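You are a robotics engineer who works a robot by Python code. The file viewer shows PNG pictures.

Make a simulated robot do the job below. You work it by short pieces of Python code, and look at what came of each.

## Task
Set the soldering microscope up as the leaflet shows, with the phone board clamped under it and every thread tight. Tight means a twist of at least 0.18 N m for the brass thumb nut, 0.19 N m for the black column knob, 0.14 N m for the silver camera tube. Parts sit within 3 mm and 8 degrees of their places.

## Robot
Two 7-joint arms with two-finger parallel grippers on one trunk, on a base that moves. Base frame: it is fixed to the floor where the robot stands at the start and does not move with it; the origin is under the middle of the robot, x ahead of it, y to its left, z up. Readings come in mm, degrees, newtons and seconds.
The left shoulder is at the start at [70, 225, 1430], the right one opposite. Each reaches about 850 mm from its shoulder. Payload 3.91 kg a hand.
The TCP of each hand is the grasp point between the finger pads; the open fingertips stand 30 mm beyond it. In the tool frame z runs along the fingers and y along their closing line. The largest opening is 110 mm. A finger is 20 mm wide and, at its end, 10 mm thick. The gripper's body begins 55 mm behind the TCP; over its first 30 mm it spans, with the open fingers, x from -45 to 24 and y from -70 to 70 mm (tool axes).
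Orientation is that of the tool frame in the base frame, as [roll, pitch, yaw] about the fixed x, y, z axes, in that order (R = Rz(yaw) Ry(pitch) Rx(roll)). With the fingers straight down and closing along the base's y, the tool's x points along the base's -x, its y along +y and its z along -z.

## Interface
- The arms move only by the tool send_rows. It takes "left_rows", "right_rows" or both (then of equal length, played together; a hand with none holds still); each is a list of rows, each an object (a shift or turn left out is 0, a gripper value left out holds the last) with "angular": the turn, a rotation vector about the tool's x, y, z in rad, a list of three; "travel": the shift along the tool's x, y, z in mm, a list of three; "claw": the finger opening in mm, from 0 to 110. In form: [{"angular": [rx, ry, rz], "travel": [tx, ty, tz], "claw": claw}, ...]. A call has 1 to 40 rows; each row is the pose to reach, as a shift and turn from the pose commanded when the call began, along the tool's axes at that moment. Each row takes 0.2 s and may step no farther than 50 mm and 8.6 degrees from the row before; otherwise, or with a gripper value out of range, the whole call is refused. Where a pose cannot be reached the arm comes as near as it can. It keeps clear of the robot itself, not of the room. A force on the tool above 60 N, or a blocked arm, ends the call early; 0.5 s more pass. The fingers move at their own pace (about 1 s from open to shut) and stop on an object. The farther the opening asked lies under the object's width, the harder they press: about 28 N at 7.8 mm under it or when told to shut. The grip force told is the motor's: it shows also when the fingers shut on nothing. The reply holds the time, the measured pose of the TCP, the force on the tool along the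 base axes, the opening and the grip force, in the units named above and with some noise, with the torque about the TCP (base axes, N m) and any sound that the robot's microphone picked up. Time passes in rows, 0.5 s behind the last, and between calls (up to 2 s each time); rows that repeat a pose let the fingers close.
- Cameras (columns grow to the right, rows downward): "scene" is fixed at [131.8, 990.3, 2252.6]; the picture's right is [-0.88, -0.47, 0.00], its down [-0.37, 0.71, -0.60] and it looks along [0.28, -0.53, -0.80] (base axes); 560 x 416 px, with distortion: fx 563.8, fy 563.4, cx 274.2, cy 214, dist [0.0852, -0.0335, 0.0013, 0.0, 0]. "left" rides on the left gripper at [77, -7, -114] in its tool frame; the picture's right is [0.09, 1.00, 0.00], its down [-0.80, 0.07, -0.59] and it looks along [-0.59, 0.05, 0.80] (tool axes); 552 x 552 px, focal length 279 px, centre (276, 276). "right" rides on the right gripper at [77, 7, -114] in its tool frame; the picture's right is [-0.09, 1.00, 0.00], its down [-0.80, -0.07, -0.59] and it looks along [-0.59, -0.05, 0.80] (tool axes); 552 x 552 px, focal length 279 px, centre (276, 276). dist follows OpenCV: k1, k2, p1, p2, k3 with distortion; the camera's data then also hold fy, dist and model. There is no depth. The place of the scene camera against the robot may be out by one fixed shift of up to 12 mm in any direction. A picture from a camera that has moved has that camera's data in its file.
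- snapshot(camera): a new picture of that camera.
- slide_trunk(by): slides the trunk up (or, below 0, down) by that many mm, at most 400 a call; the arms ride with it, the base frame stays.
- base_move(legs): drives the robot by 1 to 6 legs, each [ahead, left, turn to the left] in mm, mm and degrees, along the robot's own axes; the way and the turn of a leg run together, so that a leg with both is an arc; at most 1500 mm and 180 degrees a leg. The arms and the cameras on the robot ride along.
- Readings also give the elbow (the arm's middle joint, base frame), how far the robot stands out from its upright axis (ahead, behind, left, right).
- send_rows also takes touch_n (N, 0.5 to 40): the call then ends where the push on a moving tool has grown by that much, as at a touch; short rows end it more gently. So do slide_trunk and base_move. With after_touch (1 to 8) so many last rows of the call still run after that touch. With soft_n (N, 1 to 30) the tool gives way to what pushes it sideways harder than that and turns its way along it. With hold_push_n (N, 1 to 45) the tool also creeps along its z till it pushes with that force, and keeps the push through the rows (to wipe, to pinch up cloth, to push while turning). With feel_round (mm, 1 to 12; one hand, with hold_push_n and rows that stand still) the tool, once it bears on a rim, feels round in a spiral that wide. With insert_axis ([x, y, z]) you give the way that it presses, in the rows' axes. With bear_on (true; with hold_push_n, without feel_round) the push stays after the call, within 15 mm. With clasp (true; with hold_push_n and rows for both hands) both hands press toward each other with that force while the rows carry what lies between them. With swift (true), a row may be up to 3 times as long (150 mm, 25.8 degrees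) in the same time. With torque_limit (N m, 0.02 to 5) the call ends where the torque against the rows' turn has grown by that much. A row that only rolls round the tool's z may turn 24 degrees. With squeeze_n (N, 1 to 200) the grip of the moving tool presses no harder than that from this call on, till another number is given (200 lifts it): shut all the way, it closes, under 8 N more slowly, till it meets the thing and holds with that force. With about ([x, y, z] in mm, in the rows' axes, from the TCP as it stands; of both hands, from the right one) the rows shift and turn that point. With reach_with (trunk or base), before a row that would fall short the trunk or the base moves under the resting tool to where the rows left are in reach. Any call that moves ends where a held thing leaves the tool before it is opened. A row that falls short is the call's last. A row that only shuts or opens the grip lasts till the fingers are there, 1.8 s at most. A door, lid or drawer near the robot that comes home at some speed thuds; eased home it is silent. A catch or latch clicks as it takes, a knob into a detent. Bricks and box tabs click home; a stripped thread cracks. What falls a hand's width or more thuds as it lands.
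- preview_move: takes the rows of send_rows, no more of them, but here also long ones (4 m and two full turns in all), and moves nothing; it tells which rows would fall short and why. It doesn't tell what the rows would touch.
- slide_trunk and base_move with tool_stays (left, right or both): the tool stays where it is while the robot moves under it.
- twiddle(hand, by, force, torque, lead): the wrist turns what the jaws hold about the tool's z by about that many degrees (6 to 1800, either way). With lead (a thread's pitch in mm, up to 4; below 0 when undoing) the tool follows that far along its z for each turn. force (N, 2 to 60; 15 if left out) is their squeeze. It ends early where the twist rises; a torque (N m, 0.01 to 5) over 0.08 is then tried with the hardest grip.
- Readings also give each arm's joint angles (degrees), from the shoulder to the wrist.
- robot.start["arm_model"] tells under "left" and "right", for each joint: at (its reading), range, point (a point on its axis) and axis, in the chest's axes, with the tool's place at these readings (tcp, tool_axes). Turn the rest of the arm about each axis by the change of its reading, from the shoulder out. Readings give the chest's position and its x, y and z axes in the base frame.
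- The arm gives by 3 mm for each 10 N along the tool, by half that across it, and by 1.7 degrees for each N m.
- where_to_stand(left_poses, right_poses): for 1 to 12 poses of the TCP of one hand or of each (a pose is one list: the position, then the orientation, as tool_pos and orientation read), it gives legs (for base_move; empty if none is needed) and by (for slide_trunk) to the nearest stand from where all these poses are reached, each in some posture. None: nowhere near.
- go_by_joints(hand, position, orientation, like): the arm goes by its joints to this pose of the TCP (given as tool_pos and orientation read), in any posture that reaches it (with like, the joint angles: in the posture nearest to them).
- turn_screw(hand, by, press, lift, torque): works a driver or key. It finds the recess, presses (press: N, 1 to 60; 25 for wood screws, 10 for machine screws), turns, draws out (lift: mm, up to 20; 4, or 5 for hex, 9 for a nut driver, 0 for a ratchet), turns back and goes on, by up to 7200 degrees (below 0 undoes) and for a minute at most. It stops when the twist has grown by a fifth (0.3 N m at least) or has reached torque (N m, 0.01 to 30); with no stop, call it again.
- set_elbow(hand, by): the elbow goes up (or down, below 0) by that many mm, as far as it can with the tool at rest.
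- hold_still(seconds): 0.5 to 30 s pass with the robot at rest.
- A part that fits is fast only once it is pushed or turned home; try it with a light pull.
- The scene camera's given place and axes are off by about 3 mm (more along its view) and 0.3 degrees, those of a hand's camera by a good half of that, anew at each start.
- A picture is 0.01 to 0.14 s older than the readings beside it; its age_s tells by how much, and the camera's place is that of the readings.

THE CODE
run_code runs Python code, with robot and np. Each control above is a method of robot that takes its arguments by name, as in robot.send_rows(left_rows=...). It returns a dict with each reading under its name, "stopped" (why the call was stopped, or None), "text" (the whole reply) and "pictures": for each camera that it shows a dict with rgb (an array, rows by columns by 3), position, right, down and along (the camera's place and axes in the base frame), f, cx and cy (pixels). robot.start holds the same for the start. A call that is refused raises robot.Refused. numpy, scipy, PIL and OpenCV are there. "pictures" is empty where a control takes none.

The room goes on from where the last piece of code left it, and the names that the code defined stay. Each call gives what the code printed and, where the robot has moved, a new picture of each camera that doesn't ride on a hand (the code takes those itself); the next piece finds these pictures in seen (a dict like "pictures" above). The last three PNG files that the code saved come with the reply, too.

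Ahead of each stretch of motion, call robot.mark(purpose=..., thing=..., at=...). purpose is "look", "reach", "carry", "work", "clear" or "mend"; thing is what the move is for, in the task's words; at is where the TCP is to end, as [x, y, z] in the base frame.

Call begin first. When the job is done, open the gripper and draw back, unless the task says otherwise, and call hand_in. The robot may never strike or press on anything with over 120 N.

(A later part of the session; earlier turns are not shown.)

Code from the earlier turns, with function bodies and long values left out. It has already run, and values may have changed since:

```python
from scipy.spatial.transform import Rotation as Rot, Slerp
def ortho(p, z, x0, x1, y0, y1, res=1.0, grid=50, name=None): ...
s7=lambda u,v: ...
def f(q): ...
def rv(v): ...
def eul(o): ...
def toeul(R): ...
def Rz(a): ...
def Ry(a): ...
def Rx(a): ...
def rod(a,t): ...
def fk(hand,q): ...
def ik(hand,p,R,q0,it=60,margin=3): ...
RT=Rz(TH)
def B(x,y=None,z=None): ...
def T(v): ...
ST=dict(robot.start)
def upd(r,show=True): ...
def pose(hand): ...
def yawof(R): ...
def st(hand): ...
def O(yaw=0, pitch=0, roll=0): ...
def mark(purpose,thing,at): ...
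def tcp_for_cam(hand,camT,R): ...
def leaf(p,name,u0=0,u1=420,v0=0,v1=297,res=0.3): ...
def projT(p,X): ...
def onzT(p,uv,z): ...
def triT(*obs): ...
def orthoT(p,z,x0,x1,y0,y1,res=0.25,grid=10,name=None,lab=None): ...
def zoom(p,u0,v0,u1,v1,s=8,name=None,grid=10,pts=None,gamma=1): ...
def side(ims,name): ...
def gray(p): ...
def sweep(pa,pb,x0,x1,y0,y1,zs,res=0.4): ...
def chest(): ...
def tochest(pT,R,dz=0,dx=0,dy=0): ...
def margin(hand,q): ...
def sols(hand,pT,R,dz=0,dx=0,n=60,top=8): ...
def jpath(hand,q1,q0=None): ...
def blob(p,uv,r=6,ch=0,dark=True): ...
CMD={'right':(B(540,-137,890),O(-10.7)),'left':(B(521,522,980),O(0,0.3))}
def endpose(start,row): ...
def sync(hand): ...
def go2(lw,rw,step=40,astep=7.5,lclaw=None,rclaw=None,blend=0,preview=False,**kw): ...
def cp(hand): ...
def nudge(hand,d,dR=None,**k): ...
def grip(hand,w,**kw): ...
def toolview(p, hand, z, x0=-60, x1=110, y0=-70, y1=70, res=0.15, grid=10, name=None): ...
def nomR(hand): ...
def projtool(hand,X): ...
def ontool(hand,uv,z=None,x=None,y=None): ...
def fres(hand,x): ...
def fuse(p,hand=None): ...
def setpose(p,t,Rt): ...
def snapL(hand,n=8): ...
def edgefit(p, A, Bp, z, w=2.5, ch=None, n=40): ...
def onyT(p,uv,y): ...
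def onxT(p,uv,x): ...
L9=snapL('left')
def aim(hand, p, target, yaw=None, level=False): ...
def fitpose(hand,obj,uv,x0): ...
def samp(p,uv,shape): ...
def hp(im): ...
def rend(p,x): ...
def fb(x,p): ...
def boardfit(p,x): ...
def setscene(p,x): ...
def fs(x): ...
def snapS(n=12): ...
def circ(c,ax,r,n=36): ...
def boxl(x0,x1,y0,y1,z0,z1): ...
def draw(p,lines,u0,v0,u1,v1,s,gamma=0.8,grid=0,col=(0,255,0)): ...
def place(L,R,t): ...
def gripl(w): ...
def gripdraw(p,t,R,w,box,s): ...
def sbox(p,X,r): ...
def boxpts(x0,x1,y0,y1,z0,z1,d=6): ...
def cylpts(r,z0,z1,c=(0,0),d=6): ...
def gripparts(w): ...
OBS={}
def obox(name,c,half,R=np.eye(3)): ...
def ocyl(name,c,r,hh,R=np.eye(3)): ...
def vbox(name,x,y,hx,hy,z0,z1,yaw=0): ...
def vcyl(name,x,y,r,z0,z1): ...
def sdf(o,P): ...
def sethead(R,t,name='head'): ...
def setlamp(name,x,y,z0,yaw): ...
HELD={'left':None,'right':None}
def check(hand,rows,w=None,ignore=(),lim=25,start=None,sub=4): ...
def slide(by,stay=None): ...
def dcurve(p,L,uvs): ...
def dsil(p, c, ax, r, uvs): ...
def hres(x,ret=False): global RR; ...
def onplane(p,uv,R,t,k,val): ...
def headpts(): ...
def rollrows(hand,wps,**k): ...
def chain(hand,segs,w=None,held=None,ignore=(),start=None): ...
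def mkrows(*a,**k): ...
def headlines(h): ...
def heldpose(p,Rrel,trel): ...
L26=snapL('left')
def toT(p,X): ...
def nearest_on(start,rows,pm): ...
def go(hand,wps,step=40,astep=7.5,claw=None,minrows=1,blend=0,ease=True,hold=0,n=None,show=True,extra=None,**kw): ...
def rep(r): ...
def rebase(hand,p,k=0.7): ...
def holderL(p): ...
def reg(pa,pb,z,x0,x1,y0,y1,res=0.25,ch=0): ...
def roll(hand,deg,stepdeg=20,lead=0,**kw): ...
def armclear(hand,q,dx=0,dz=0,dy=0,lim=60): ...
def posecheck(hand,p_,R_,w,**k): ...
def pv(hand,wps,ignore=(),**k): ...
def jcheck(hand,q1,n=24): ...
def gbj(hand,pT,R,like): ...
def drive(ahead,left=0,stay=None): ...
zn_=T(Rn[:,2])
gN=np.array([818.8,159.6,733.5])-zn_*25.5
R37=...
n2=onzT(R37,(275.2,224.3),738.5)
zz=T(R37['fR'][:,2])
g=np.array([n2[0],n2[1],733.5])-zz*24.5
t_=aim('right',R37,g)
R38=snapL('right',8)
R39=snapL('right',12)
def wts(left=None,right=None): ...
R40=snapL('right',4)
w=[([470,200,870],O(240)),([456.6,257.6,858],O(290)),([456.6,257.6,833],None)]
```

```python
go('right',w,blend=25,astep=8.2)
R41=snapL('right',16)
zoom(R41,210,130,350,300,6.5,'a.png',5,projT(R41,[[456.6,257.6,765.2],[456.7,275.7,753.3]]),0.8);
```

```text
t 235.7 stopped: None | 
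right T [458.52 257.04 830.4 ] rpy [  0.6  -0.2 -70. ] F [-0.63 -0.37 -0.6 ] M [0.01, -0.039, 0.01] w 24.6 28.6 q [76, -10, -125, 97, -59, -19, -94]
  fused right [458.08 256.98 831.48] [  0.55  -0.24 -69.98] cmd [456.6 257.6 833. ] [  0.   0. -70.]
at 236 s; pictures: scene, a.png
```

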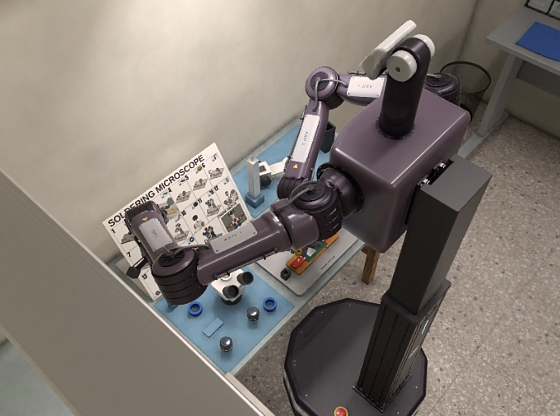

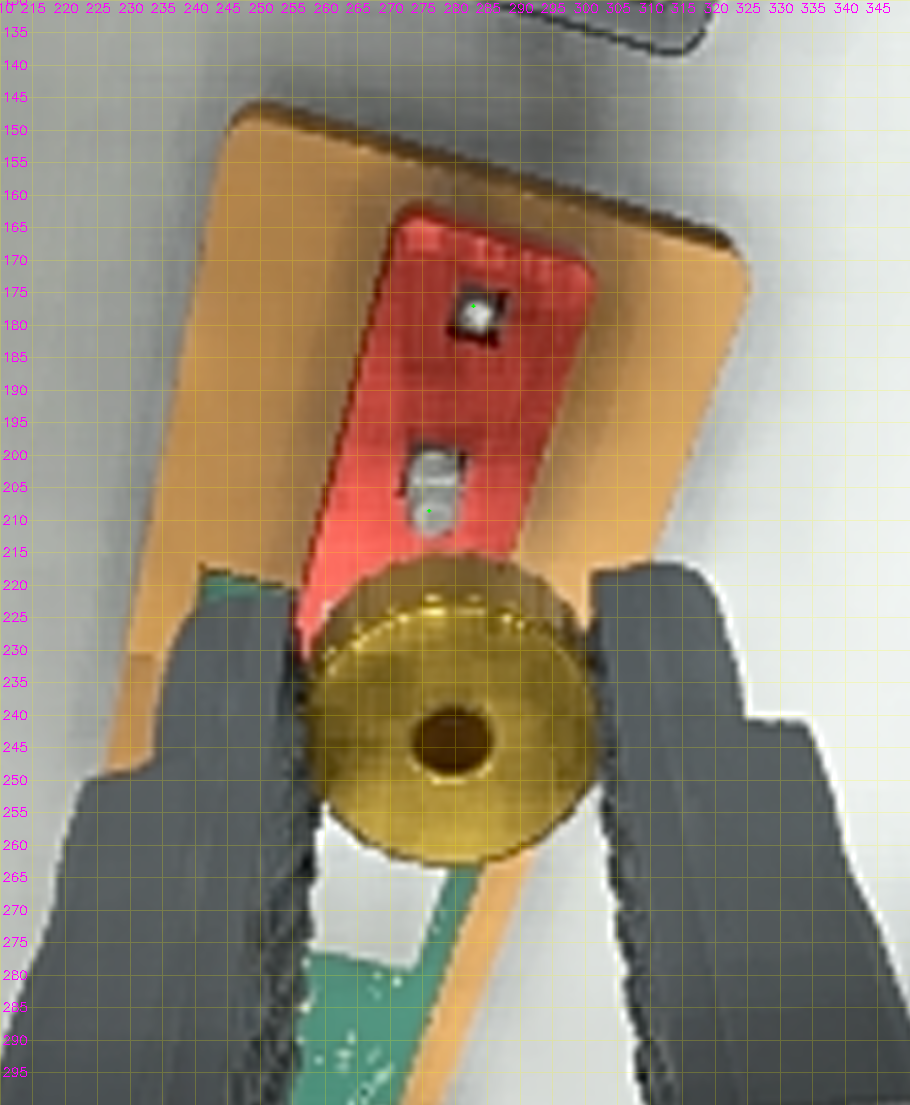

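```python
stud=onzT(R41,(276.4,209.4),765.2);pin=onzT(R41,(283.6,178.3),753.3);nb_=ontool('right',(279.5,243.9),z=20.2);print(stud,pin,nb_);nb_[2]=33.5
stud=(stud+np.array([pin[0]-0.05,pin[1]-18,765.2]))/2
d=stud-toT(R41,nb_);print(d)
Rc=RT@Rot.from_rotvec(-0.6*Rot.from_matrix(RT.T@R41['fR']@CMD['right'][1].T@RT).as_rotvec()).as_matrix()@RT.T@CMD['right'][1]
go('right',[(cp('right')+[d[0]*0.8,d[1]*0.8,-30],Rc)],step=14)
R42=snapL('right',16)
pin2=onzT(R42,blob(R42,projT(R42,pin),3,1,False),753.3);sh=pin2-pin;d=stud+sh-toT(R42,nb_);print(pin2,d)
zoom(R42,225,165,335,275,8,'a.png',5,projT(R42,[pin2]),0.8);
```

```text
[457.06 257.06 765.2 ] [457.48 275.02 753.3 ] [ 0.02  0.08 20.2 ]
[ -1.25   0.04 -32.78]
t 236.9 stopped: None | 
right T [456.65 255.92 801.  ] rpy [ -0.2   0.2 -69.9] F [ 0.08 -0.29 -0.4 ] M [0.008, -0.029, 0.01] w 24.6 27.7 q [69, -8, -125, 92, -58, -21, -101]
  fused right [456.04 256.33 801.14] [ -0.14   0.18 -69.94] cmd [455.6  257.63 803.  ] [ -0.33   0.14 -70.02]
[456.09 275.2  753.3 ] [-0.14  0.77 -2.44]
at 237 s; pictures: scene, a.png
```

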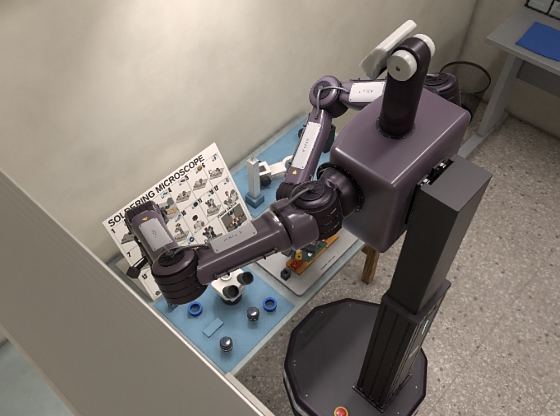

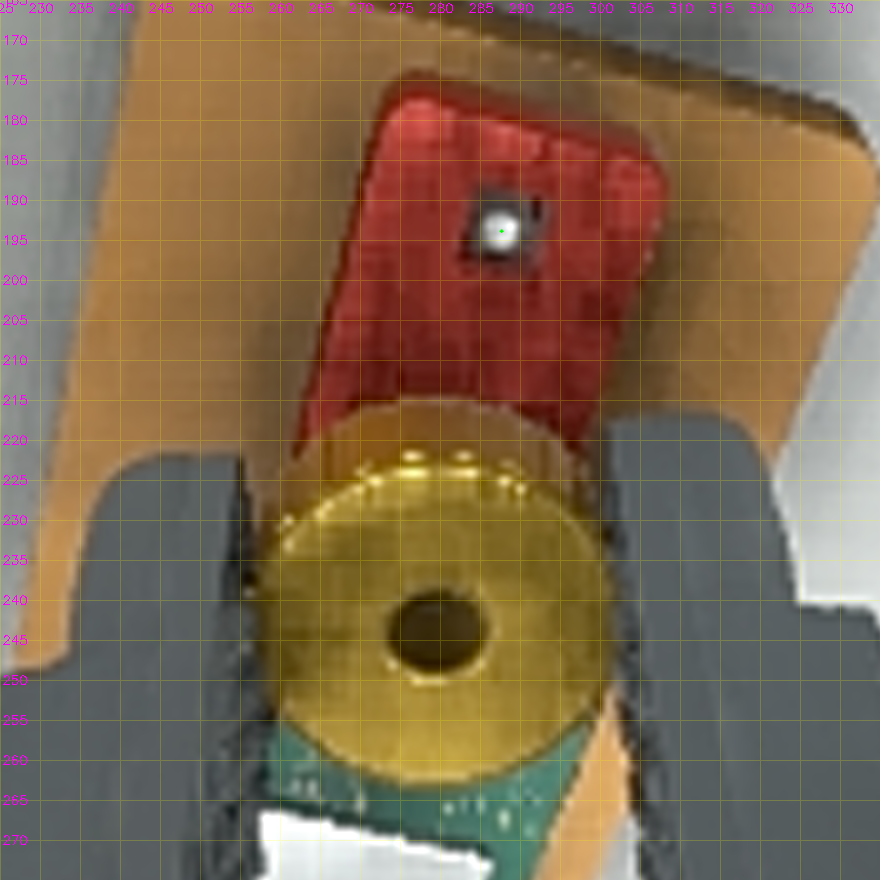

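```python
c=cp('right')+[-0.15,0.75,0]
r=go('right',[(c+[0,0,-0.8],None),(c+[0,0,-15],None)],step=1.3,ease=False,touch_n=4)
R43=snapL('right',12)
pin2=onzT(R43,blob(R43,projT(R43,pin),3,1,False),753.3);sh=pin2-pin;d=stud+sh-toT(R43,nb_);print(pin2,d)
zoom(R43,225,165,335,275,6,'a.png',5,projT(R43,[pin2]),0.8);
```

```text
t 239.2 stopped: stopped in row 9 (right hand): the force on the tool changed by as much as was asked; the commanded pose now lies on the row's line, as far along as the tool got | 
right T [457.28 258.99 792.9 ] rpy [  0.1   0.2 -70. ] F [ 1.44  1.21 -1.5 ] M [0.001, -0.041, -0.02] w 24.6 27.5 q [66, -6, -123, 90, -60, -24, -103]
  fused right [456.76 258.54 793.96] [  0.06   0.2  -69.98] cmd [455.45 258.38 792.9 ] [ -0.33   0.14 -70.02]
[456.92 276.41 753.3 ] [-0.12 -0.27  4.74]
at 239 s; pictures: scene, a.png
```

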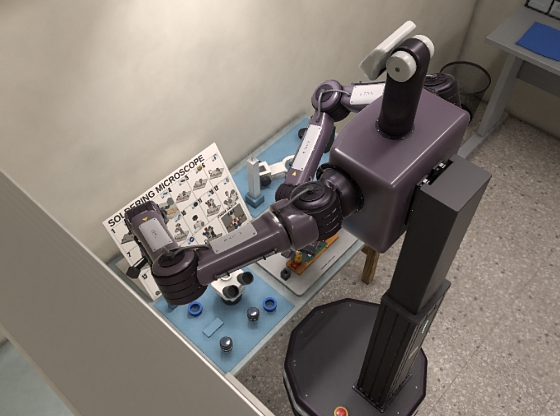

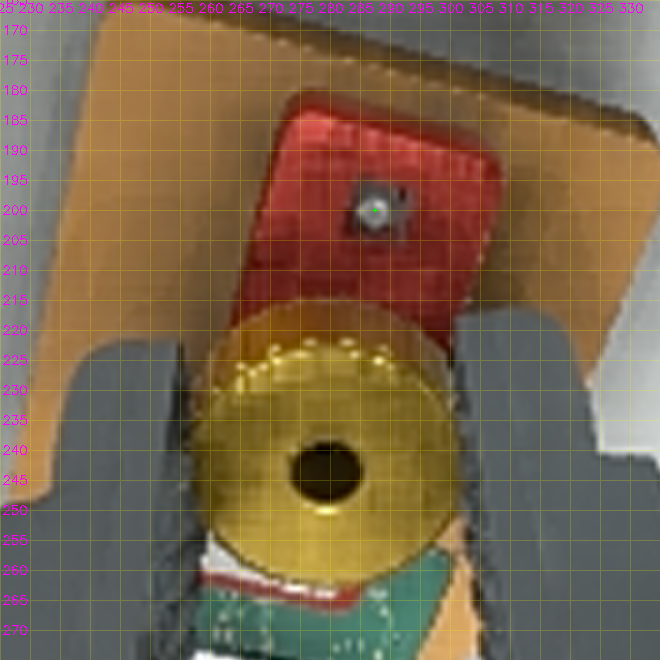

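```python
mark('work','brass thumb nut',[456.6,257.6,789])
r=roll('right',140,20,hold_push_n=4,torque_limit=0.15)
r=upd(robot.twiddle(hand='right',by=1800,force=15,torque=0.24,lead=1.0));st('right')
HELD['right']=None
R44=snapL('right',12)
zoom(R44,195,140,365,300,6,'a.png',5,None,0.7);
```

```text
t 241.0 stopped: None | 
right T [457.14 257.19 792.9 ] rpy [ -0.1  -0.1 150.2] F [2.71 1.86 1.5 ] M [0.046, -0.019, 0.03] w 24.5 27.9 q [42, 4, -95, 86, -76, -47, 17]
t 307.1 stopped: None | fingers rolled: 1210.0 strokes: 7
right T [457.06 257.48 790.1 ] rpy [  -0.5    0.4 -160.9] F [-0.1   0.39 -0.8 ] M [0.014, 0.024, -0.01] w 39.0 0.1 q [-9, -6, -61, 86, 74, -79, 148]
  fused right [456.74 257.21 790.47] [  -0.48    0.31 -160.89] cmd [457.14 257.19 792.9 ] [  0.    0.  150.2]
at 307 s; pictures: scene, a.png
```

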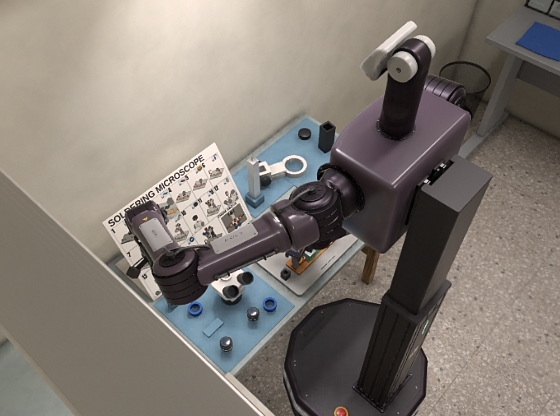

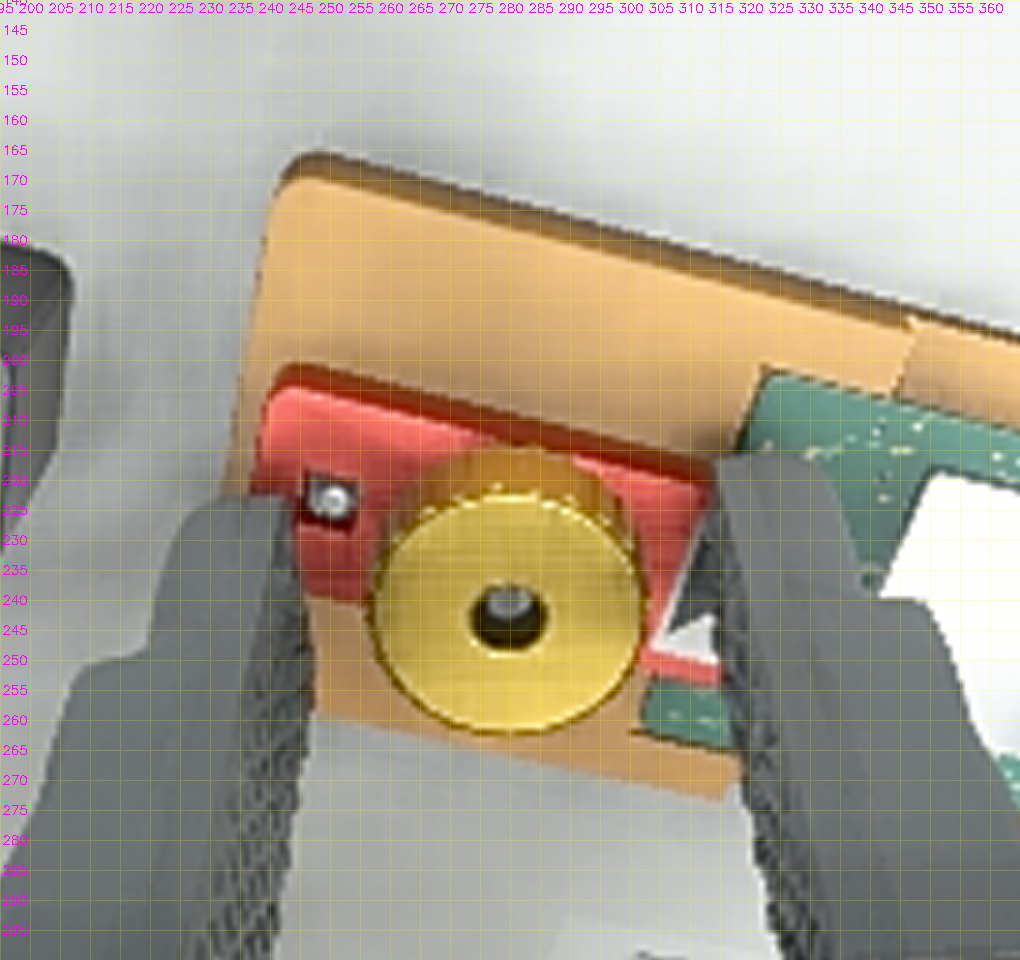

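```python
r=upd(robot.twiddle(hand='right',by=720,force=15,torque=0.24,lead=1.0));st('right');print(ST['right_elbow'])
R45=snapL('right',12)
zoom(R45,195,140,365,300,6,'a.png',5,None,0.7);
```

```text
t 345.0 stopped: the twist at the wrist rose to the torque asked for | fingers rolled: 200.0 strokes: 4 stopped: the twist at the wrist rose to the torque asked for
right T [458.1  257.45 791.5 ] rpy [  0.2   0.3 -25.7] F [ 0.86 -0.5   0.7 ] M [-0.012, 0.007, 0.02] w 39.5 0.1 q [-5, 7, -61, 95, 11, -87, 76]
[247.0, -115.8, 1020.4]
  fused right [456.99 257.   791.65] [  0.23   0.28 -25.73] cmd [457.14 257.19 792.9 ] [  0.    0.  150.2]
at 345 s; pictures: scene, a.png
```

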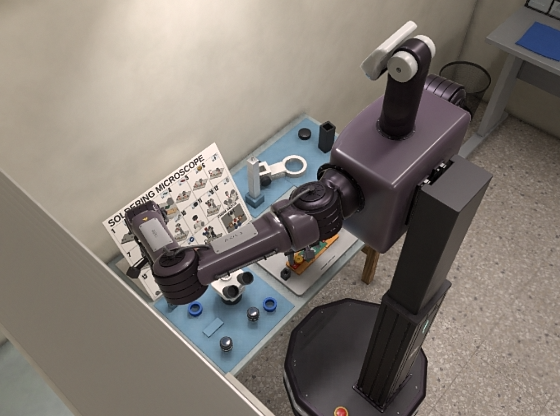

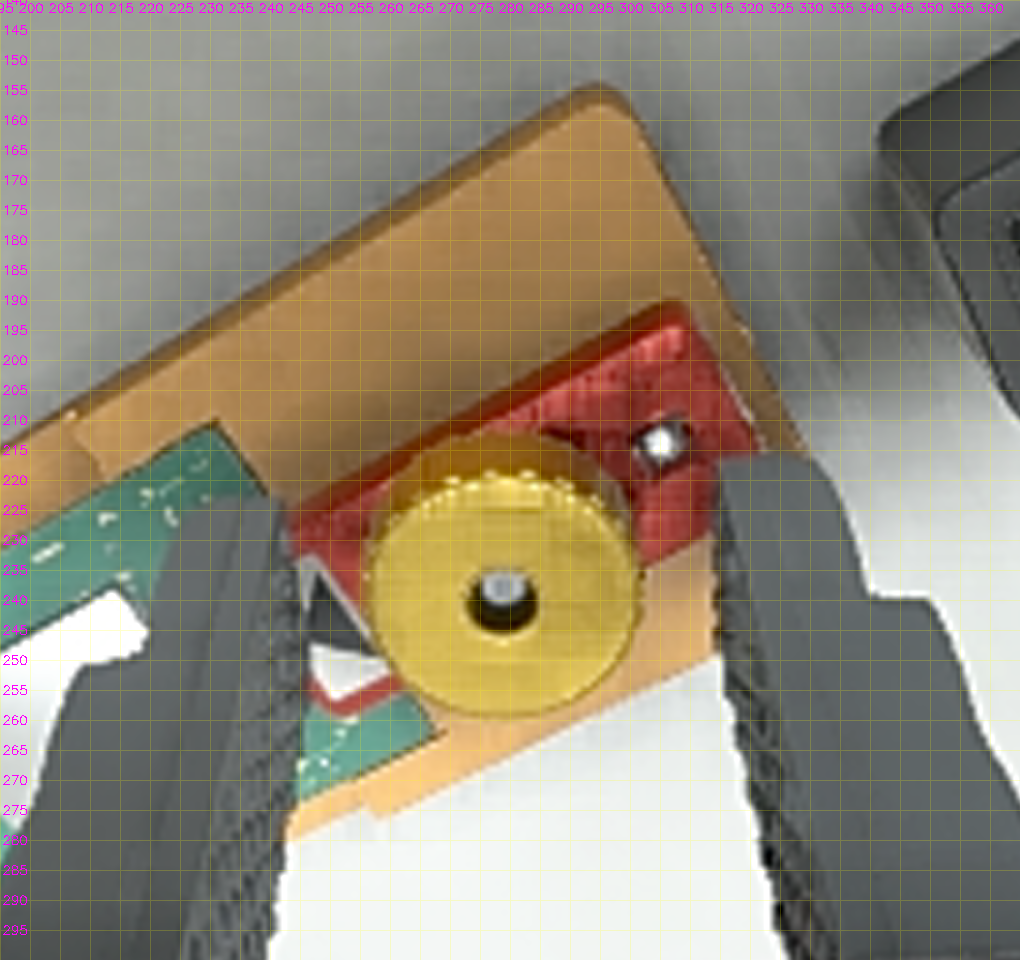

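```python
CMD['right']=(R45['ft'],O(-25.7));vcyl('nuts',456.6,257.6,13,753,768.5)
OBS.pop('column');vbox('column',736.5,159.5,14,14,725,945)
w=[(cp('right')+[0,0,62],None)]
if pv('right',w)>1:
    mark('clear','brass thumb nut',[457,257,853])
    go('right',w)
    for yaw in(90,):
        q1,ok=ik('right',*tochest([660,-40,960],O(yaw)),[85,45,-115,100,-62,-15,60]);print(ok,q1.round());jpath('right',q1);jcheck('right',q1)
```

```text
3 rows: every row is in reach
clear: right [(6.4, 'fingers', 'nuts', 'row 1/3'), (12.8, 'fingers', 'clamps', 'row 1/3'), (16.6, 'fingers', 'studs', 'row 1/3'), (17.6, 'fingers', 'lampsock', 'row 1/3'), (18.3, 'fingers', 'holder', 'row 1/3')]
t 346.2 stopped: None | 
right T [458.7  256.37 853.3 ] rpy [  0.2   0.3 -25.7] F [-0.46  0.19 -0.8 ] M [-0.026, -0.017, 0.02] w 39.5 0.0 q [-3, 8, -63, 106, 12, -96, 77]
True [  92.   49. -112.  104.  -70.   -3.   53.]
0.0 [454. 256. 854.] z [ 0.    0.01 -1.  ] elbow [ 276.  -57. 1022.]
0.12 [519. 271. 866.] z [ 0.28  0.1  -0.95] elbow [ 336.  -83. 1030.]
0.25 [564. 281. 878.] z [ 0.44  0.22 -0.87] elbow [ 391. -109. 1052.]
0.38 [594. 275. 883.] z [ 0.47  0.32 -0.82] elbow [ 438. -135. 1086.]
0.5 [617. 246. 882.] z [ 0.43  0.37 -0.83] elbow [ 475. -159. 1129.]
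0.62 [638. 194. 882.] z [ 0.34  0.34 -0.88] elbow [ 499. -183. 1178.]
0.75 [656. 122. 892.] z [ 0.25  0.24 -0.94] elbow [ 509. -206. 1230.]
0.88 [665.  40. 918.] z [ 0.13  0.11 -0.98] elbow [ 506. -228. 1279.]
1.0 [660. -40. 960.] z [ 0.  0. -1.] elbow [ 491. -248. 1324.]
{'holder': (76, 'fingers', np.float64(0.0)), 'studs': (61, 'fingers', np.float64(0.0)), 'lampsock': (65, 'fingers', np.float64(0.0)), 'clamps': (71, 'fingers', np.float64(0.0)), 'nuts': (56, 'fingers', np.float64(0.0)), 'colsock': (59, 'fingers', np.float64(0.61)), 'column': (31, 'fingers', np.float64(0.74))}
at 346 s; pictures: scene
```

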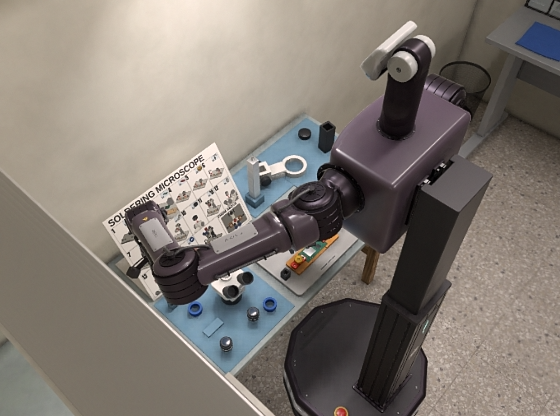

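```python
tg=[580,-90,950]
q1,ok=ik('right',*tochest(tg,O(90)),[90,60,-112,115,-68,-10,53]);print(ok,q1.round());jcheck('right',q1)
mark('reach','column',tg)
gbj('right',tg,O(90),q1)
R46=snapL('right',12);zoom(R46,0,0,552,330,2.4,'a.png',0)
L29=snapL('left',16)
side([zoom(L29,250,135,315,300,6,None,10,None,0.6),zoom(L26,0,100,125,320,4.5,None,10,None,0.7)],'b.png')
```

```text
True [  91.   67. -114.  119.  -69.  -10.   50.]
{'holder': (76, 'fingers', np.float64(0.0)), 'studs': (61, 'fingers', np.float64(0.0)), 'lampsock': (65, 'fingers', np.float64(0.0)), 'clamps': (71, 'fingers', np.float64(0.0)), 'nuts': (56, 'fingers', np.float64(0.0)), 'colsock': (55, 'fingers', np.float64(0.17)), 'column': (69, 'fingers', np.float64(0.61))}
t 350.5 stopped: None | 
right T [580.7  -90.53 950.1 ] rpy [ 0.  -0.2 89.9] F [0.43 0.32 0.1 ] M [0.0, 0.0, -0.01] w 39.5 0.1 q [85, 69, -107, 119, -71, -12, 49]
  fused right [579.94 -90.18 950.87] [-0.   -0.26 89.89] cmd [580. -90. 950.] [ 0.  0. 90.]
  fused left [642.8  605.83 900.27] [  0.1   -0.1  -90.47] cmd [642.67 606.44 899.2 ] [  0.   0. -90.]
at 351 s; pictures: scene, a.png, b.png
```

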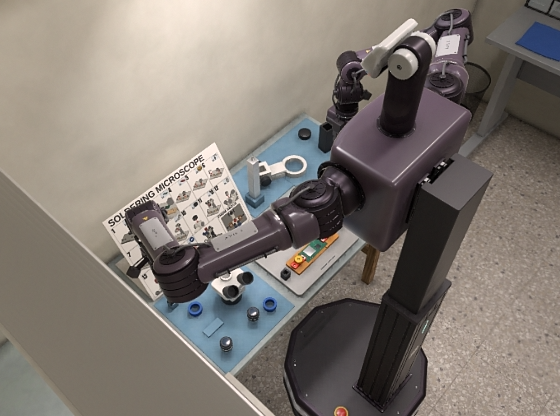

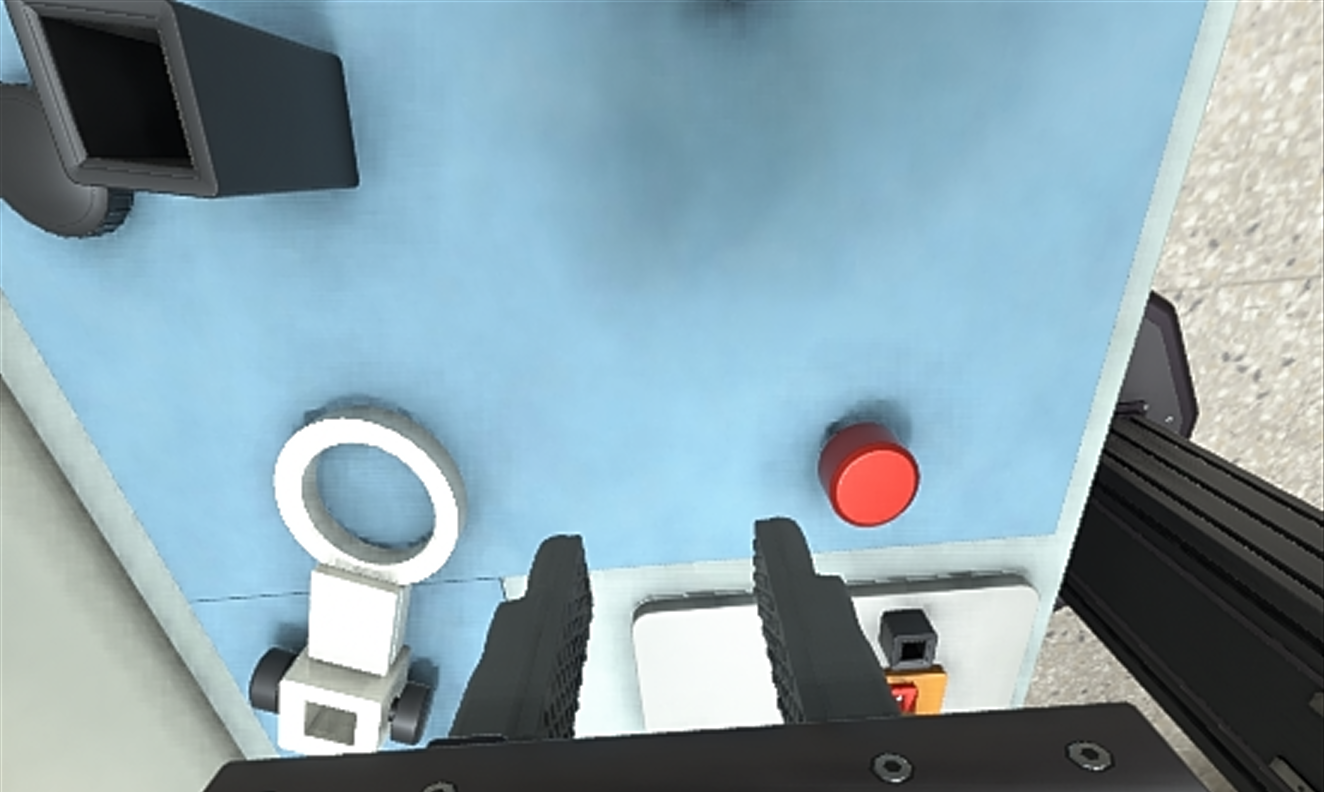

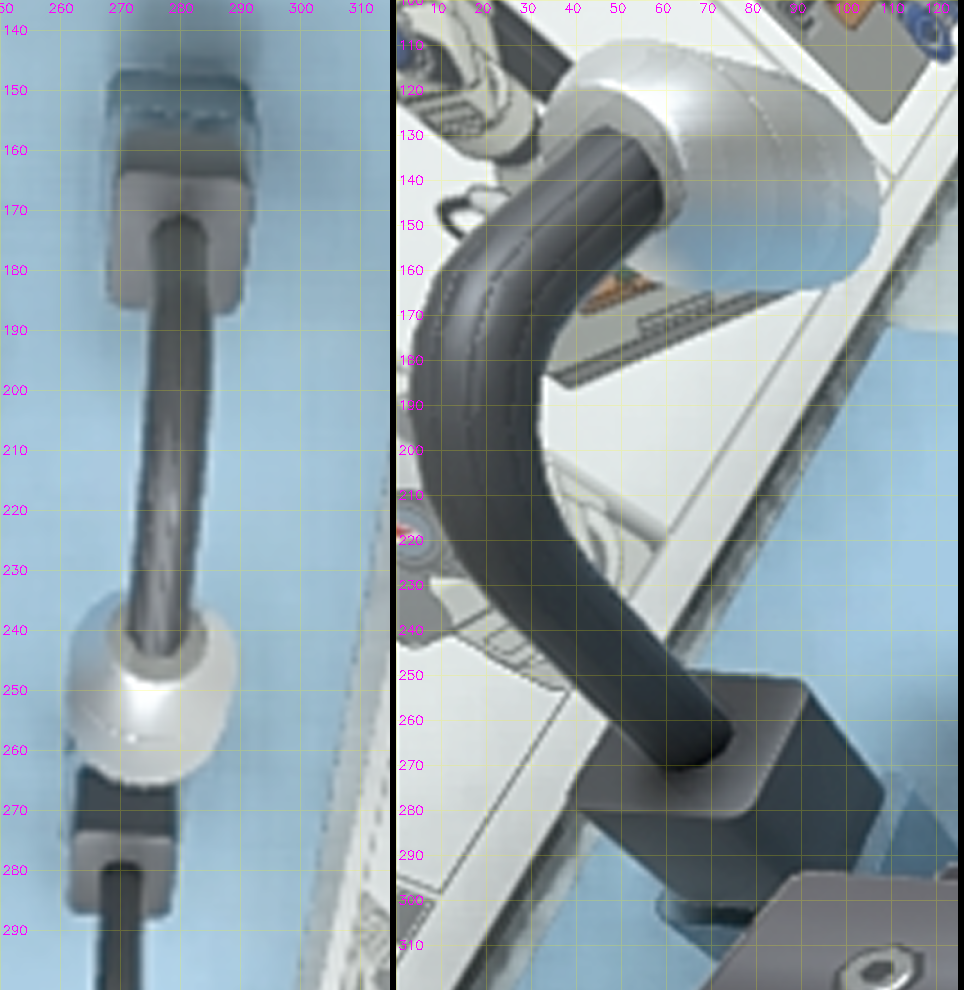

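```python
cs=[triT((L29,a),(L26,b)) for a,b in(((280,274.3),(38,277.5)),((262.2,273.3),(78.5,282)),((261,287),(91,250.5)))]
for c_ in cs: print(c_)
zb=np.mean([c_[0][2] for c_ in cs])
print('block bottom',onxT(L26,(108.5,276.5),cs[2][0][0]))
cB=np.array([onzT(L29,uv,zb) for uv in[(269.3,163.3),(292.3,164.5),(290.3,187.5),(267.3,186)]]);print(cB,cB.mean(0))
cA=np.array([onzT(L29,uv,zb) for uv in[(262.2,273.3),(280,274.3),(279,287.7),(261,287)]]);print(cA,cA.mean(0))
print('neck',[onxT(L26,uv,cA.mean(0)[0]) for uv in[(4,190),(12,160),(30,142),(48,128),(55,108),(107,143),(95,163)]])
print('neck L9',[onxT(L9,uv,cA.mean(0)[0]) for uv in[(249,249.3),(247,262),(231,270.5),(212,271),(192,259),(200,250)]])
print('head B',onzT(L29,(275.3,249.5),808),'stand B',onzT(L29,(268,147),725),onzT(L29,(291.5,148),725),onxT(L29,(280,155),643))
```

```text
(array([655.49, 502.2 , 767.96]), [0.9, 0.9])
(array([635.87, 502.62, 768.02]), [0.5, 0.5])
(array([635.46, 484.98, 770.45]), [0.7, 0.7])
block bottom [635.46 486.19 748.01]
[[636.03 618.86 768.81]
 [655.49 619.42 768.81]
 [655.95 599.79 768.81]
 [635.52 599.52 768.81]] [645.75 609.4  768.81]
[[635.77 503.77 768.81]
 [655.21 503.93 768.81]
 [655.73 485.12 768.81]
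 [635.37 484.56 768.81]] [645.52 494.35 768.81]
neck [array([645.52, 489.81, 814.36]), array([645.52, 478.07, 819.06]), array([645.52, 465.15, 818.47]), array([645.52, 451.67, 816.74]), array([645.52, 440.87, 819.94]), array([645.52, 414.89, 786.46]), array([645.52, 434.06, 786.24])]
neck L9 [array([645.52, 494.6 , 768.54]), array([645.52, 494.57, 799.35]), array([645.52, 477.02, 819.89]), array([645.52, 454.86, 823.53]), array([645.52, 425.79, 801.28]), array([645.52, 430.87, 779.13])]
head B [645.81 558.51 808.  ] stand B [633.79 622.36 725.  ] [656.44 623.25 725.  ] [643.   636.   811.63]
at 351 s; pictures: none, as the robot has not moved
```

```python
def setlamp(name,x,y,z0,yaw):
    OBS.pop(name,None);R=Rz(yaw);t=np.array([x,y,z0])
    vbox(name,x,y,10,10,z0-21,z0,yaw);obox(name,t+R@[0,0,22],[5,5,22],R);obox(name,t+R@[0,-22,43],[5,24,12],R);obox(name,t+R@[0,-60,33],[14,21,20],R)
setlamp('lampA',645.6,494.3,769,0);setlamp('lampB',645.7,609.4,769,0)
vbox('stands',645.6,494.3,12,12,725,747);vbox('stands',645.7,609.6,12,12,725,747)
LAMP=np.vstack([boxpts(-10,10,-10,10,13,34,5),boxpts(-7,7,-7,7,34,57,4),boxpts(-46,5,-5,5,-42,13),boxpts(-81,-39,-14,14,-40,0)])
t_=aim('left',L29,[645.7,609.4,782])
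w=[(t_+[0,0,75],O(-89),44),(t_+[0,0,12],None)]
if pv('left',w,step=25)>2:
    mark('reach','lamp',[645.7,609.4,782])
    go('left',w,step=25)
    L30=snapL('left',16)
    zoom(L30,220,170,340,310,7,'a.png',5,projT(L30,cB),0.6);
```

```text
6 rows: every row is in reach
clear: left [(11.7, 'fingers', 'lampB', 'row 6/6'), (18.6, 'fingers', 'stands', 'row 6/6'), (23.9, 'body', 'lampB', 'row 6/6')]
t 352.3 stopped: None | 
left T [644.16 609.42 794.2 ] rpy [  0.2   0.1 -89.4] F [ 0.3  -0.34 -0.2 ] M [0.0, 0.0, 0.0] w 44.0 0.0 q [62, 60, -103, 76, -50, -5, 16]
  fused left [644.92 608.91 794.16] [  0.19   0.08 -89.4 ] cmd [645.57 610.01 792.93] [  0.   0. -89.]
at 352 s; pictures: scene, a.png
```

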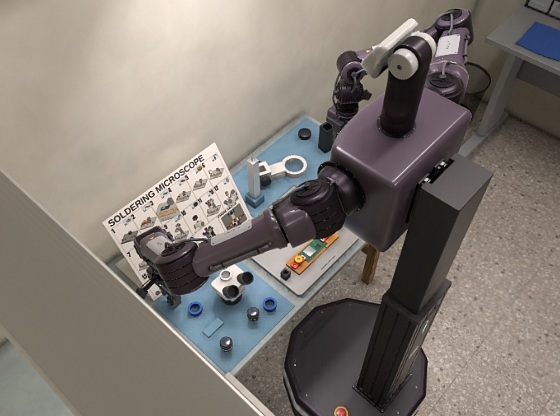

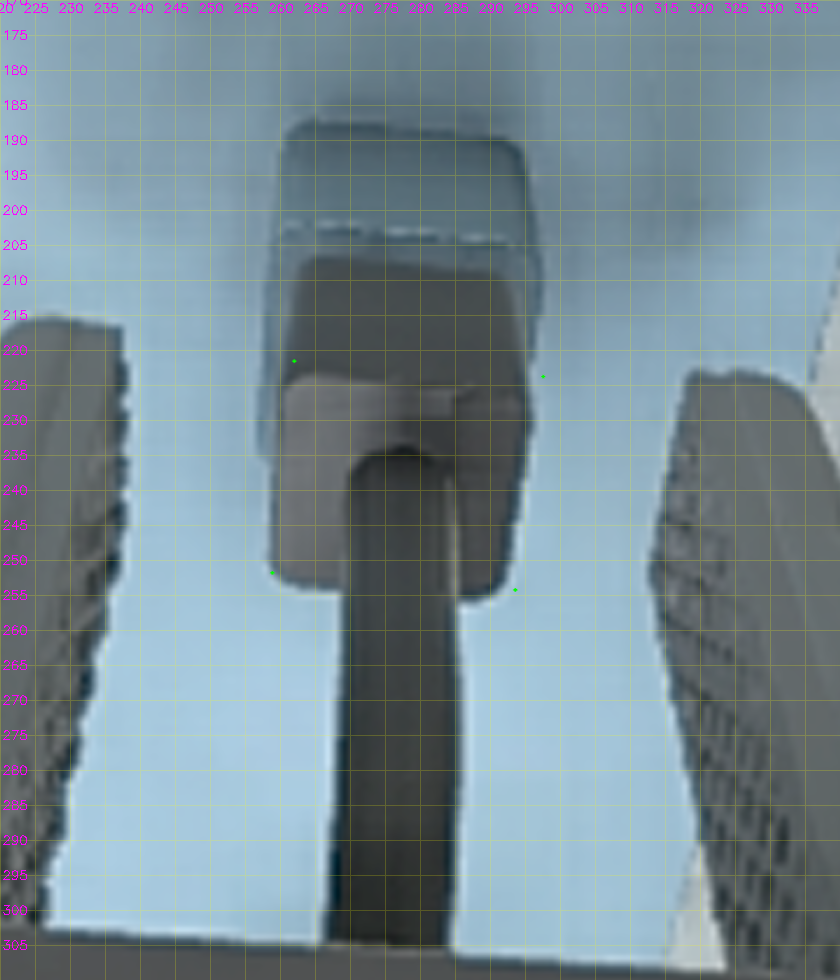

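```python
uvs=[(260.7,222.8),(296.5,225.5),(292,256.5),(258.5,253.3)]
cB2=np.array([onzT(L30,uv,769.3) for uv in uvs]);print(cB2,cB2.mean(0))
g=cB2.mean(0);g[2]=782
go('left',[(aim('left',L30,g),None)],step=8,claw=34)
grip('left',0,squeeze_n=200)
L31=snapL('left',12)
OBS.pop('lampB');HELD['left']=LAMP
mark('carry','lamp',[456.5,61.7,797])
nudge('left',[0,0,45],step=14)
L32=snapL('left',16)
side([zoom(p,230,180,330,310,7,None,5,None,0.55) for p in(L31,L32)],'a.png')
w=[([640,600,930],O(-95)),([560,330,950],O(-180)),([470,100,900],O(-255)),([456.5,61.7,875],O(-270)),([456.5,61.7,850],None)]
pv('left',w,blend=30,astep=8.2)
```

```text
[[635.4  618.27 769.3 ]
 [655.01 618.54 769.3 ]
 [655.19 598.42 769.3 ]
 [635.39 598.75 769.3 ]] [645.25 608.5  769.3 ]
t 353.2 stopped: None | 
left T [646.55 608.61 782.1 ] rpy [  0.1   0.1 -89.4] F [ 0.2  -0.36  0.4 ] M [-0.012, 0.007, 0.0] w 33.9 0.0 q [60, 59, -103, 74, -49, -5, 16]
t 354.2 stopped: None | 
left T [645.08 609.46 783.3 ] rpy [ -0.    0.2 -89.5] F [-0.71  0.33  0.7 ] M [-0.01, 0.039, 0.01] w 19.1 27.9 q [60, 59, -103, 74, -49, -4, 16]
  fused left [645.81 608.81 782.93] [  0.     0.1  -89.48] cmd [645.89 609.59 780.77] [  0.   0. -89.]
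t 355.5 stopped: None | 
left T [645.07 609.88 827.6 ] rpy [  0.    0.  -89.3] F [ 0.27 -0.24 -1.1 ] M [0.01, 0.003, 0.01] w 19.1 27.9 q [64, 64, -101, 82, -55, -6, 17]
  fused left [645.39 609.51 828.05] [  0.06   0.   -89.39] cmd [645.89 609.59 825.77] [  0.   0. -89.]
26 rows: every row is in reach
clear: left []
at 356 s; pictures: scene, a.png
```

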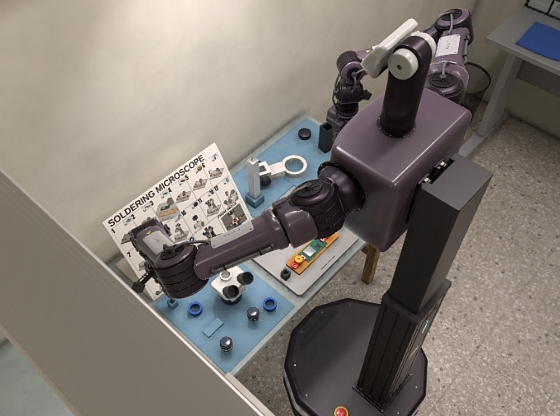

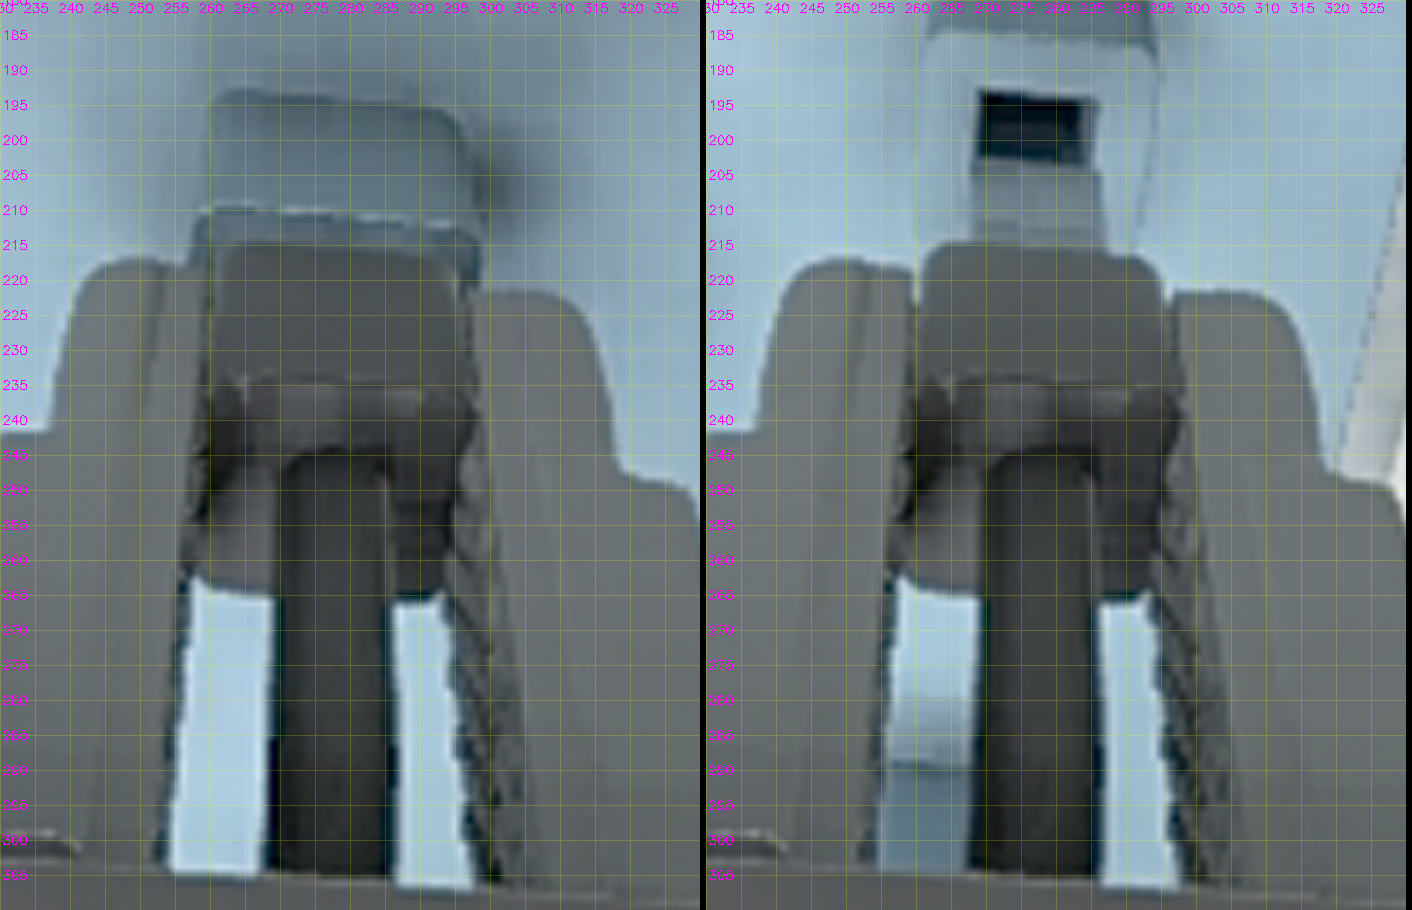

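```python
print(ontool('left',(268,202.3),x=6),ontool('left',(286,203.7),x=6),ontool('left',(277.5,215.3),x=10),ontool('left',(278,234),x=10),ontool('left',(276,265.3),x=-10))
go('left',w,blend=30,astep=8.2)
L33=snapL('left',16)
zoom(L33,230,150,330,270,8,'a.png',5,projT(L33,[[455.8+a,61.7+b,762.5] for a in(-12,12) for b in(-12,12)]),0.55);
```

```text
[ 6.   -6.16 63.39] [ 6.    5.84 63.58] [10.   -0.34 35.06] [10.   -0.19 12.4 ] [-10.     0.54  13.51]
t 361.3 stopped: None | 
left T [450.74  62.29 850.9 ] rpy [ 0.1  0.  89.4] F [-0.05 -0.22 -0.8 ] M [0.01, 0.003, 0.03] w 19.1 28.4 q [71, -17, -117, 87, -68, -17, -75]
  fused left [450.7   62.12 850.97] [ 0.07 -0.03 89.41] cmd [456.5  61.7 850. ] [ 0.  0. 90.]
at 361 s; pictures: scene, a.png
```

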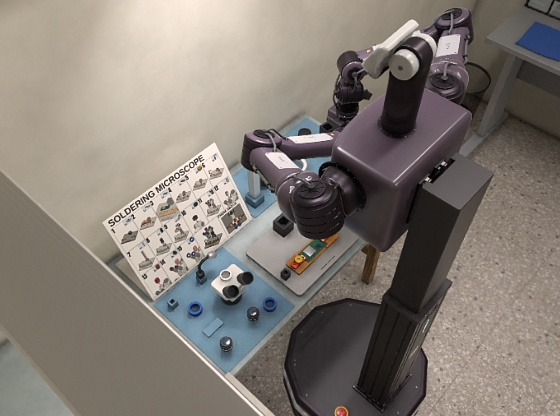

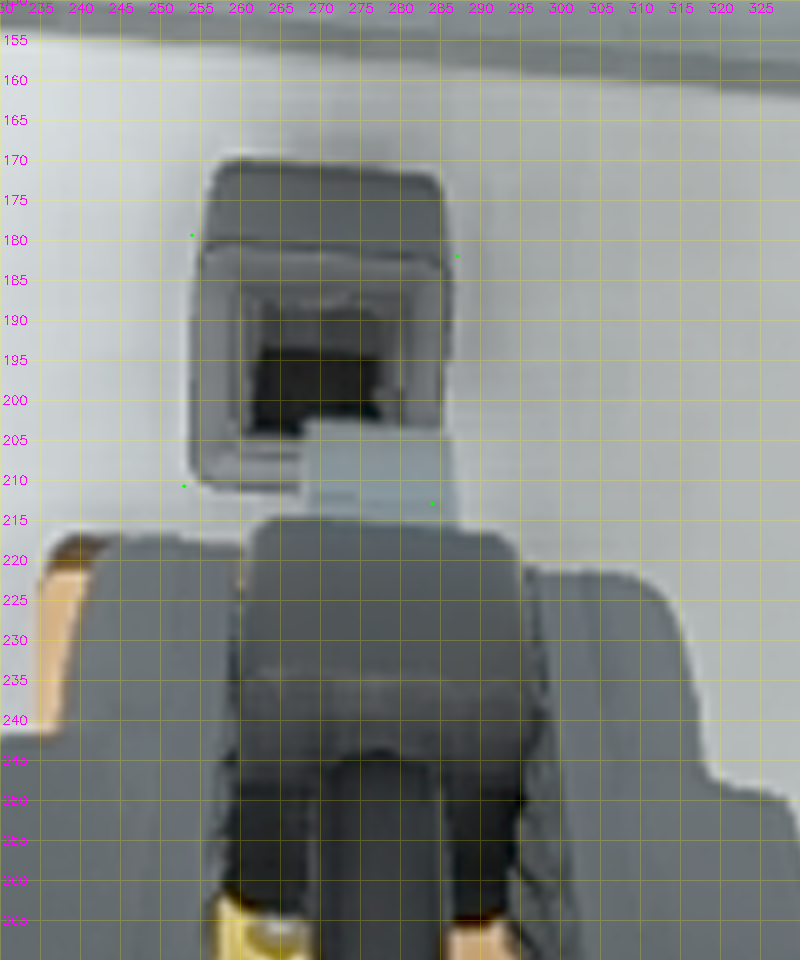

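```python
def rebaseR(hand,ps):
    Rm=Rot.from_matrix([p['fR'] for p in ps]).mean().as_matrix();CMD[hand]=(CMD[hand][0],Rm)
CMD['left']=(L33['ft'],O(89.42))
print('stand top near edge',triT((L32,(277.5,185)),(L31,(277.5,210.8)),(L30,(278,203))))
for z in(746,747,748):
    print(z,'stand',onzT(L32,(262,184.3),z),onzT(L32,(294.5,186.5),z),'hole',onzT(L32,(268.7,192.7),z),onzT(L32,(285.5,194),z))
print('block in L31',[toT(L31,ontool('left',uv,x=x_)) for uv,x_ in(((277.5,215.3),10),((278,234),10),((276,265.3),-10))])
sk=np.array([onzT(L33,uv,762.7) for uv in[(254.6,180.2),(286.6,182.7),(285,212.5),(253.3,210.6)]]);print(sk,sk.mean(0))
R47=snapL('right',16);u,v=projT(R47,[451,62,810]);print(u,v)
S6=snapS(16);u2,v2=projT(S6,[451,62,810])
side([zoom(R47,u-50,v-60,u+50,v+40,7,None,10,None,0.6),zoom(S6,u2-25,v2-25,u2+25,v2+25,12,None,10,None,0.6)],'a.png')
```

```text
stand top near edge (array([644.78, 623.02, 751.04]), [0.1, 0.2, 0.3])
746 stand [634.15 620.77 746.  ] [657.15 621.46 746.  ] hole [639.34 615.22 746.  ] [651.45 615.45 746.  ]
747 stand [634.16 621.1  747.  ] [657.05 621.78 747.  ] hole [639.33 615.58 747.  ] [651.37 615.81 747.  ]
748 stand [634.18 621.43 748.  ] [656.94 622.11 748.  ] hole [639.32 615.94 748.  ] [651.3  616.17 748.  ]
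block in L31 [array([645.38, 618.87, 747.89]), array([645.52, 618.83, 770.55]), array([646.44, 598.84, 769.41])]
[[467.28  50.2  762.7 ]
 [444.12  50.22 762.7 ]
 [443.06  73.18 762.7 ]
 [467.55  73.5  762.7 ]] [455.5   61.78 762.7 ]
  fused right [579.48 -92.18 949.62] [ 0.01 -0.32 89.97] cmd [580. -90. 950.] [ 0.  0. 90.]
396.06737923461174 296.4916924129965
at 361 s; pictures: a.png
```

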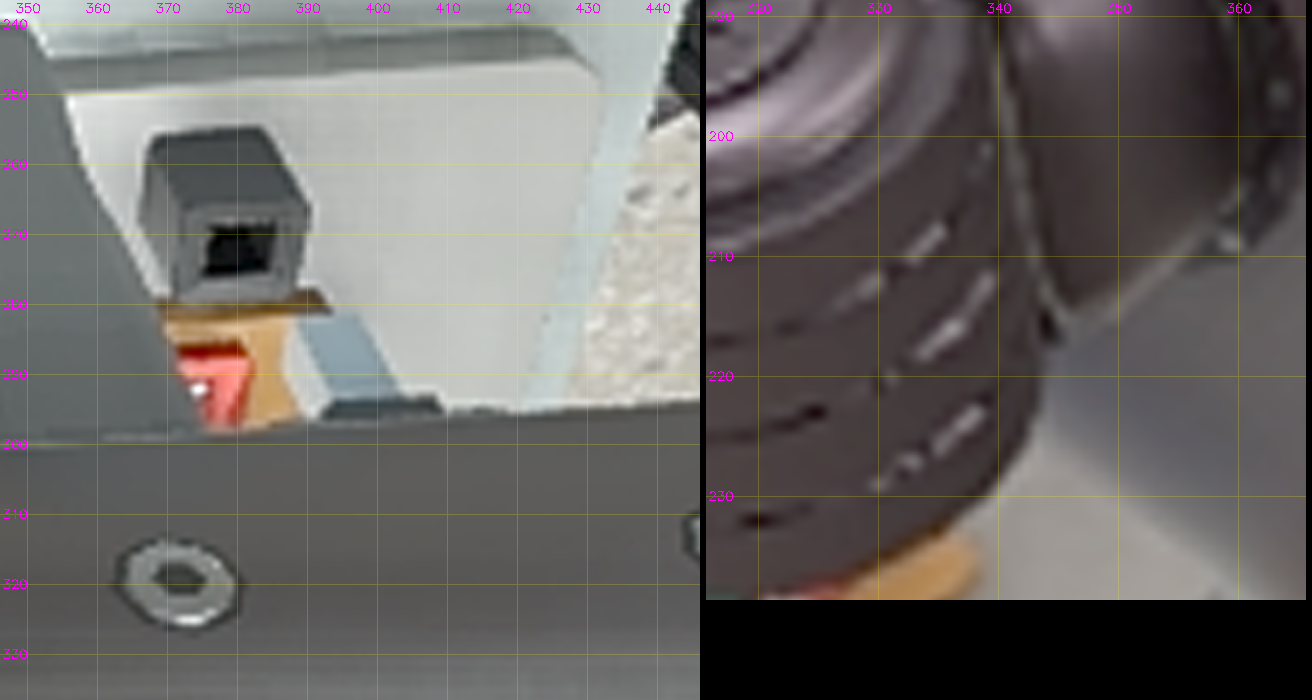

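```python
a=triT((L33,(268,202.3)),(R47,(388,281.7)));b=triT((L33,(286,203.7)),(R47,(397.3,281.3)));s_=triT((L33,projT(L33,sk.mean(0))),(R47,(380.2,272.8)))
print(a,b,s_)
for X in(a[0],b[0]): print(L33['fR'].T@(B(X)-L33['ft']))
print('block bottom edge',triT((L33,(277.5,215.3)),(R47,(401.5,293.8))))
```

```text
(array([456.3 ,  53.96, 791.63]), [0.6, 0.6]) (array([444.73,  54.34, 791.35]), [0.4, 0.4]) (array([455.38,  62.25, 761.12]), [0.2, 0.2])
[ 8.13 -5.76 59.34]
[ 7.87  5.82 59.63]
block bottom edge (array([450.68,  49.82, 820.01]), [0.6, 0.6])
at 361 s; pictures: none, as the robot has not moved
```

```python
tip=np.array([2.3,0,59]);d=sk.mean(0)-toT(L33,tip);print(d)
nudge('left',[d[0],d[1],-25.5],Rz(0.35),step=12)
L34=snapL('left',16);R48=snapL('right',16)
side([zoom(L34,235,165,320,250,8,None,5,None,0.55),zoom(R48,360,250,410,300,13,None,5,None,0.6)],'a.png')
```

```text
[  4.9    1.93 -29.27]
t 363.2 stopped: None | 
left T [456.32  65.02 825.5 ] rpy [-0.2  0.3 89.9] F [-0.54  0.48 -0.2 ] M [0.041, 0.001, -0.02] w 19.1 28.1 q [67, -16, -117, 83, -66, -20, -80]
  fused left [456.73  65.21 825.45] [-0.23  0.28 89.93] cmd [455.6   64.04 825.47] [ 0.    0.   89.77]
  fused right [579.6  -92.12 949.71] [ 0.01 -0.32 89.91] cmd [580. -90. 950.] [ 0.  0. 90.]
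at 363 s; pictures: scene, a.png
```

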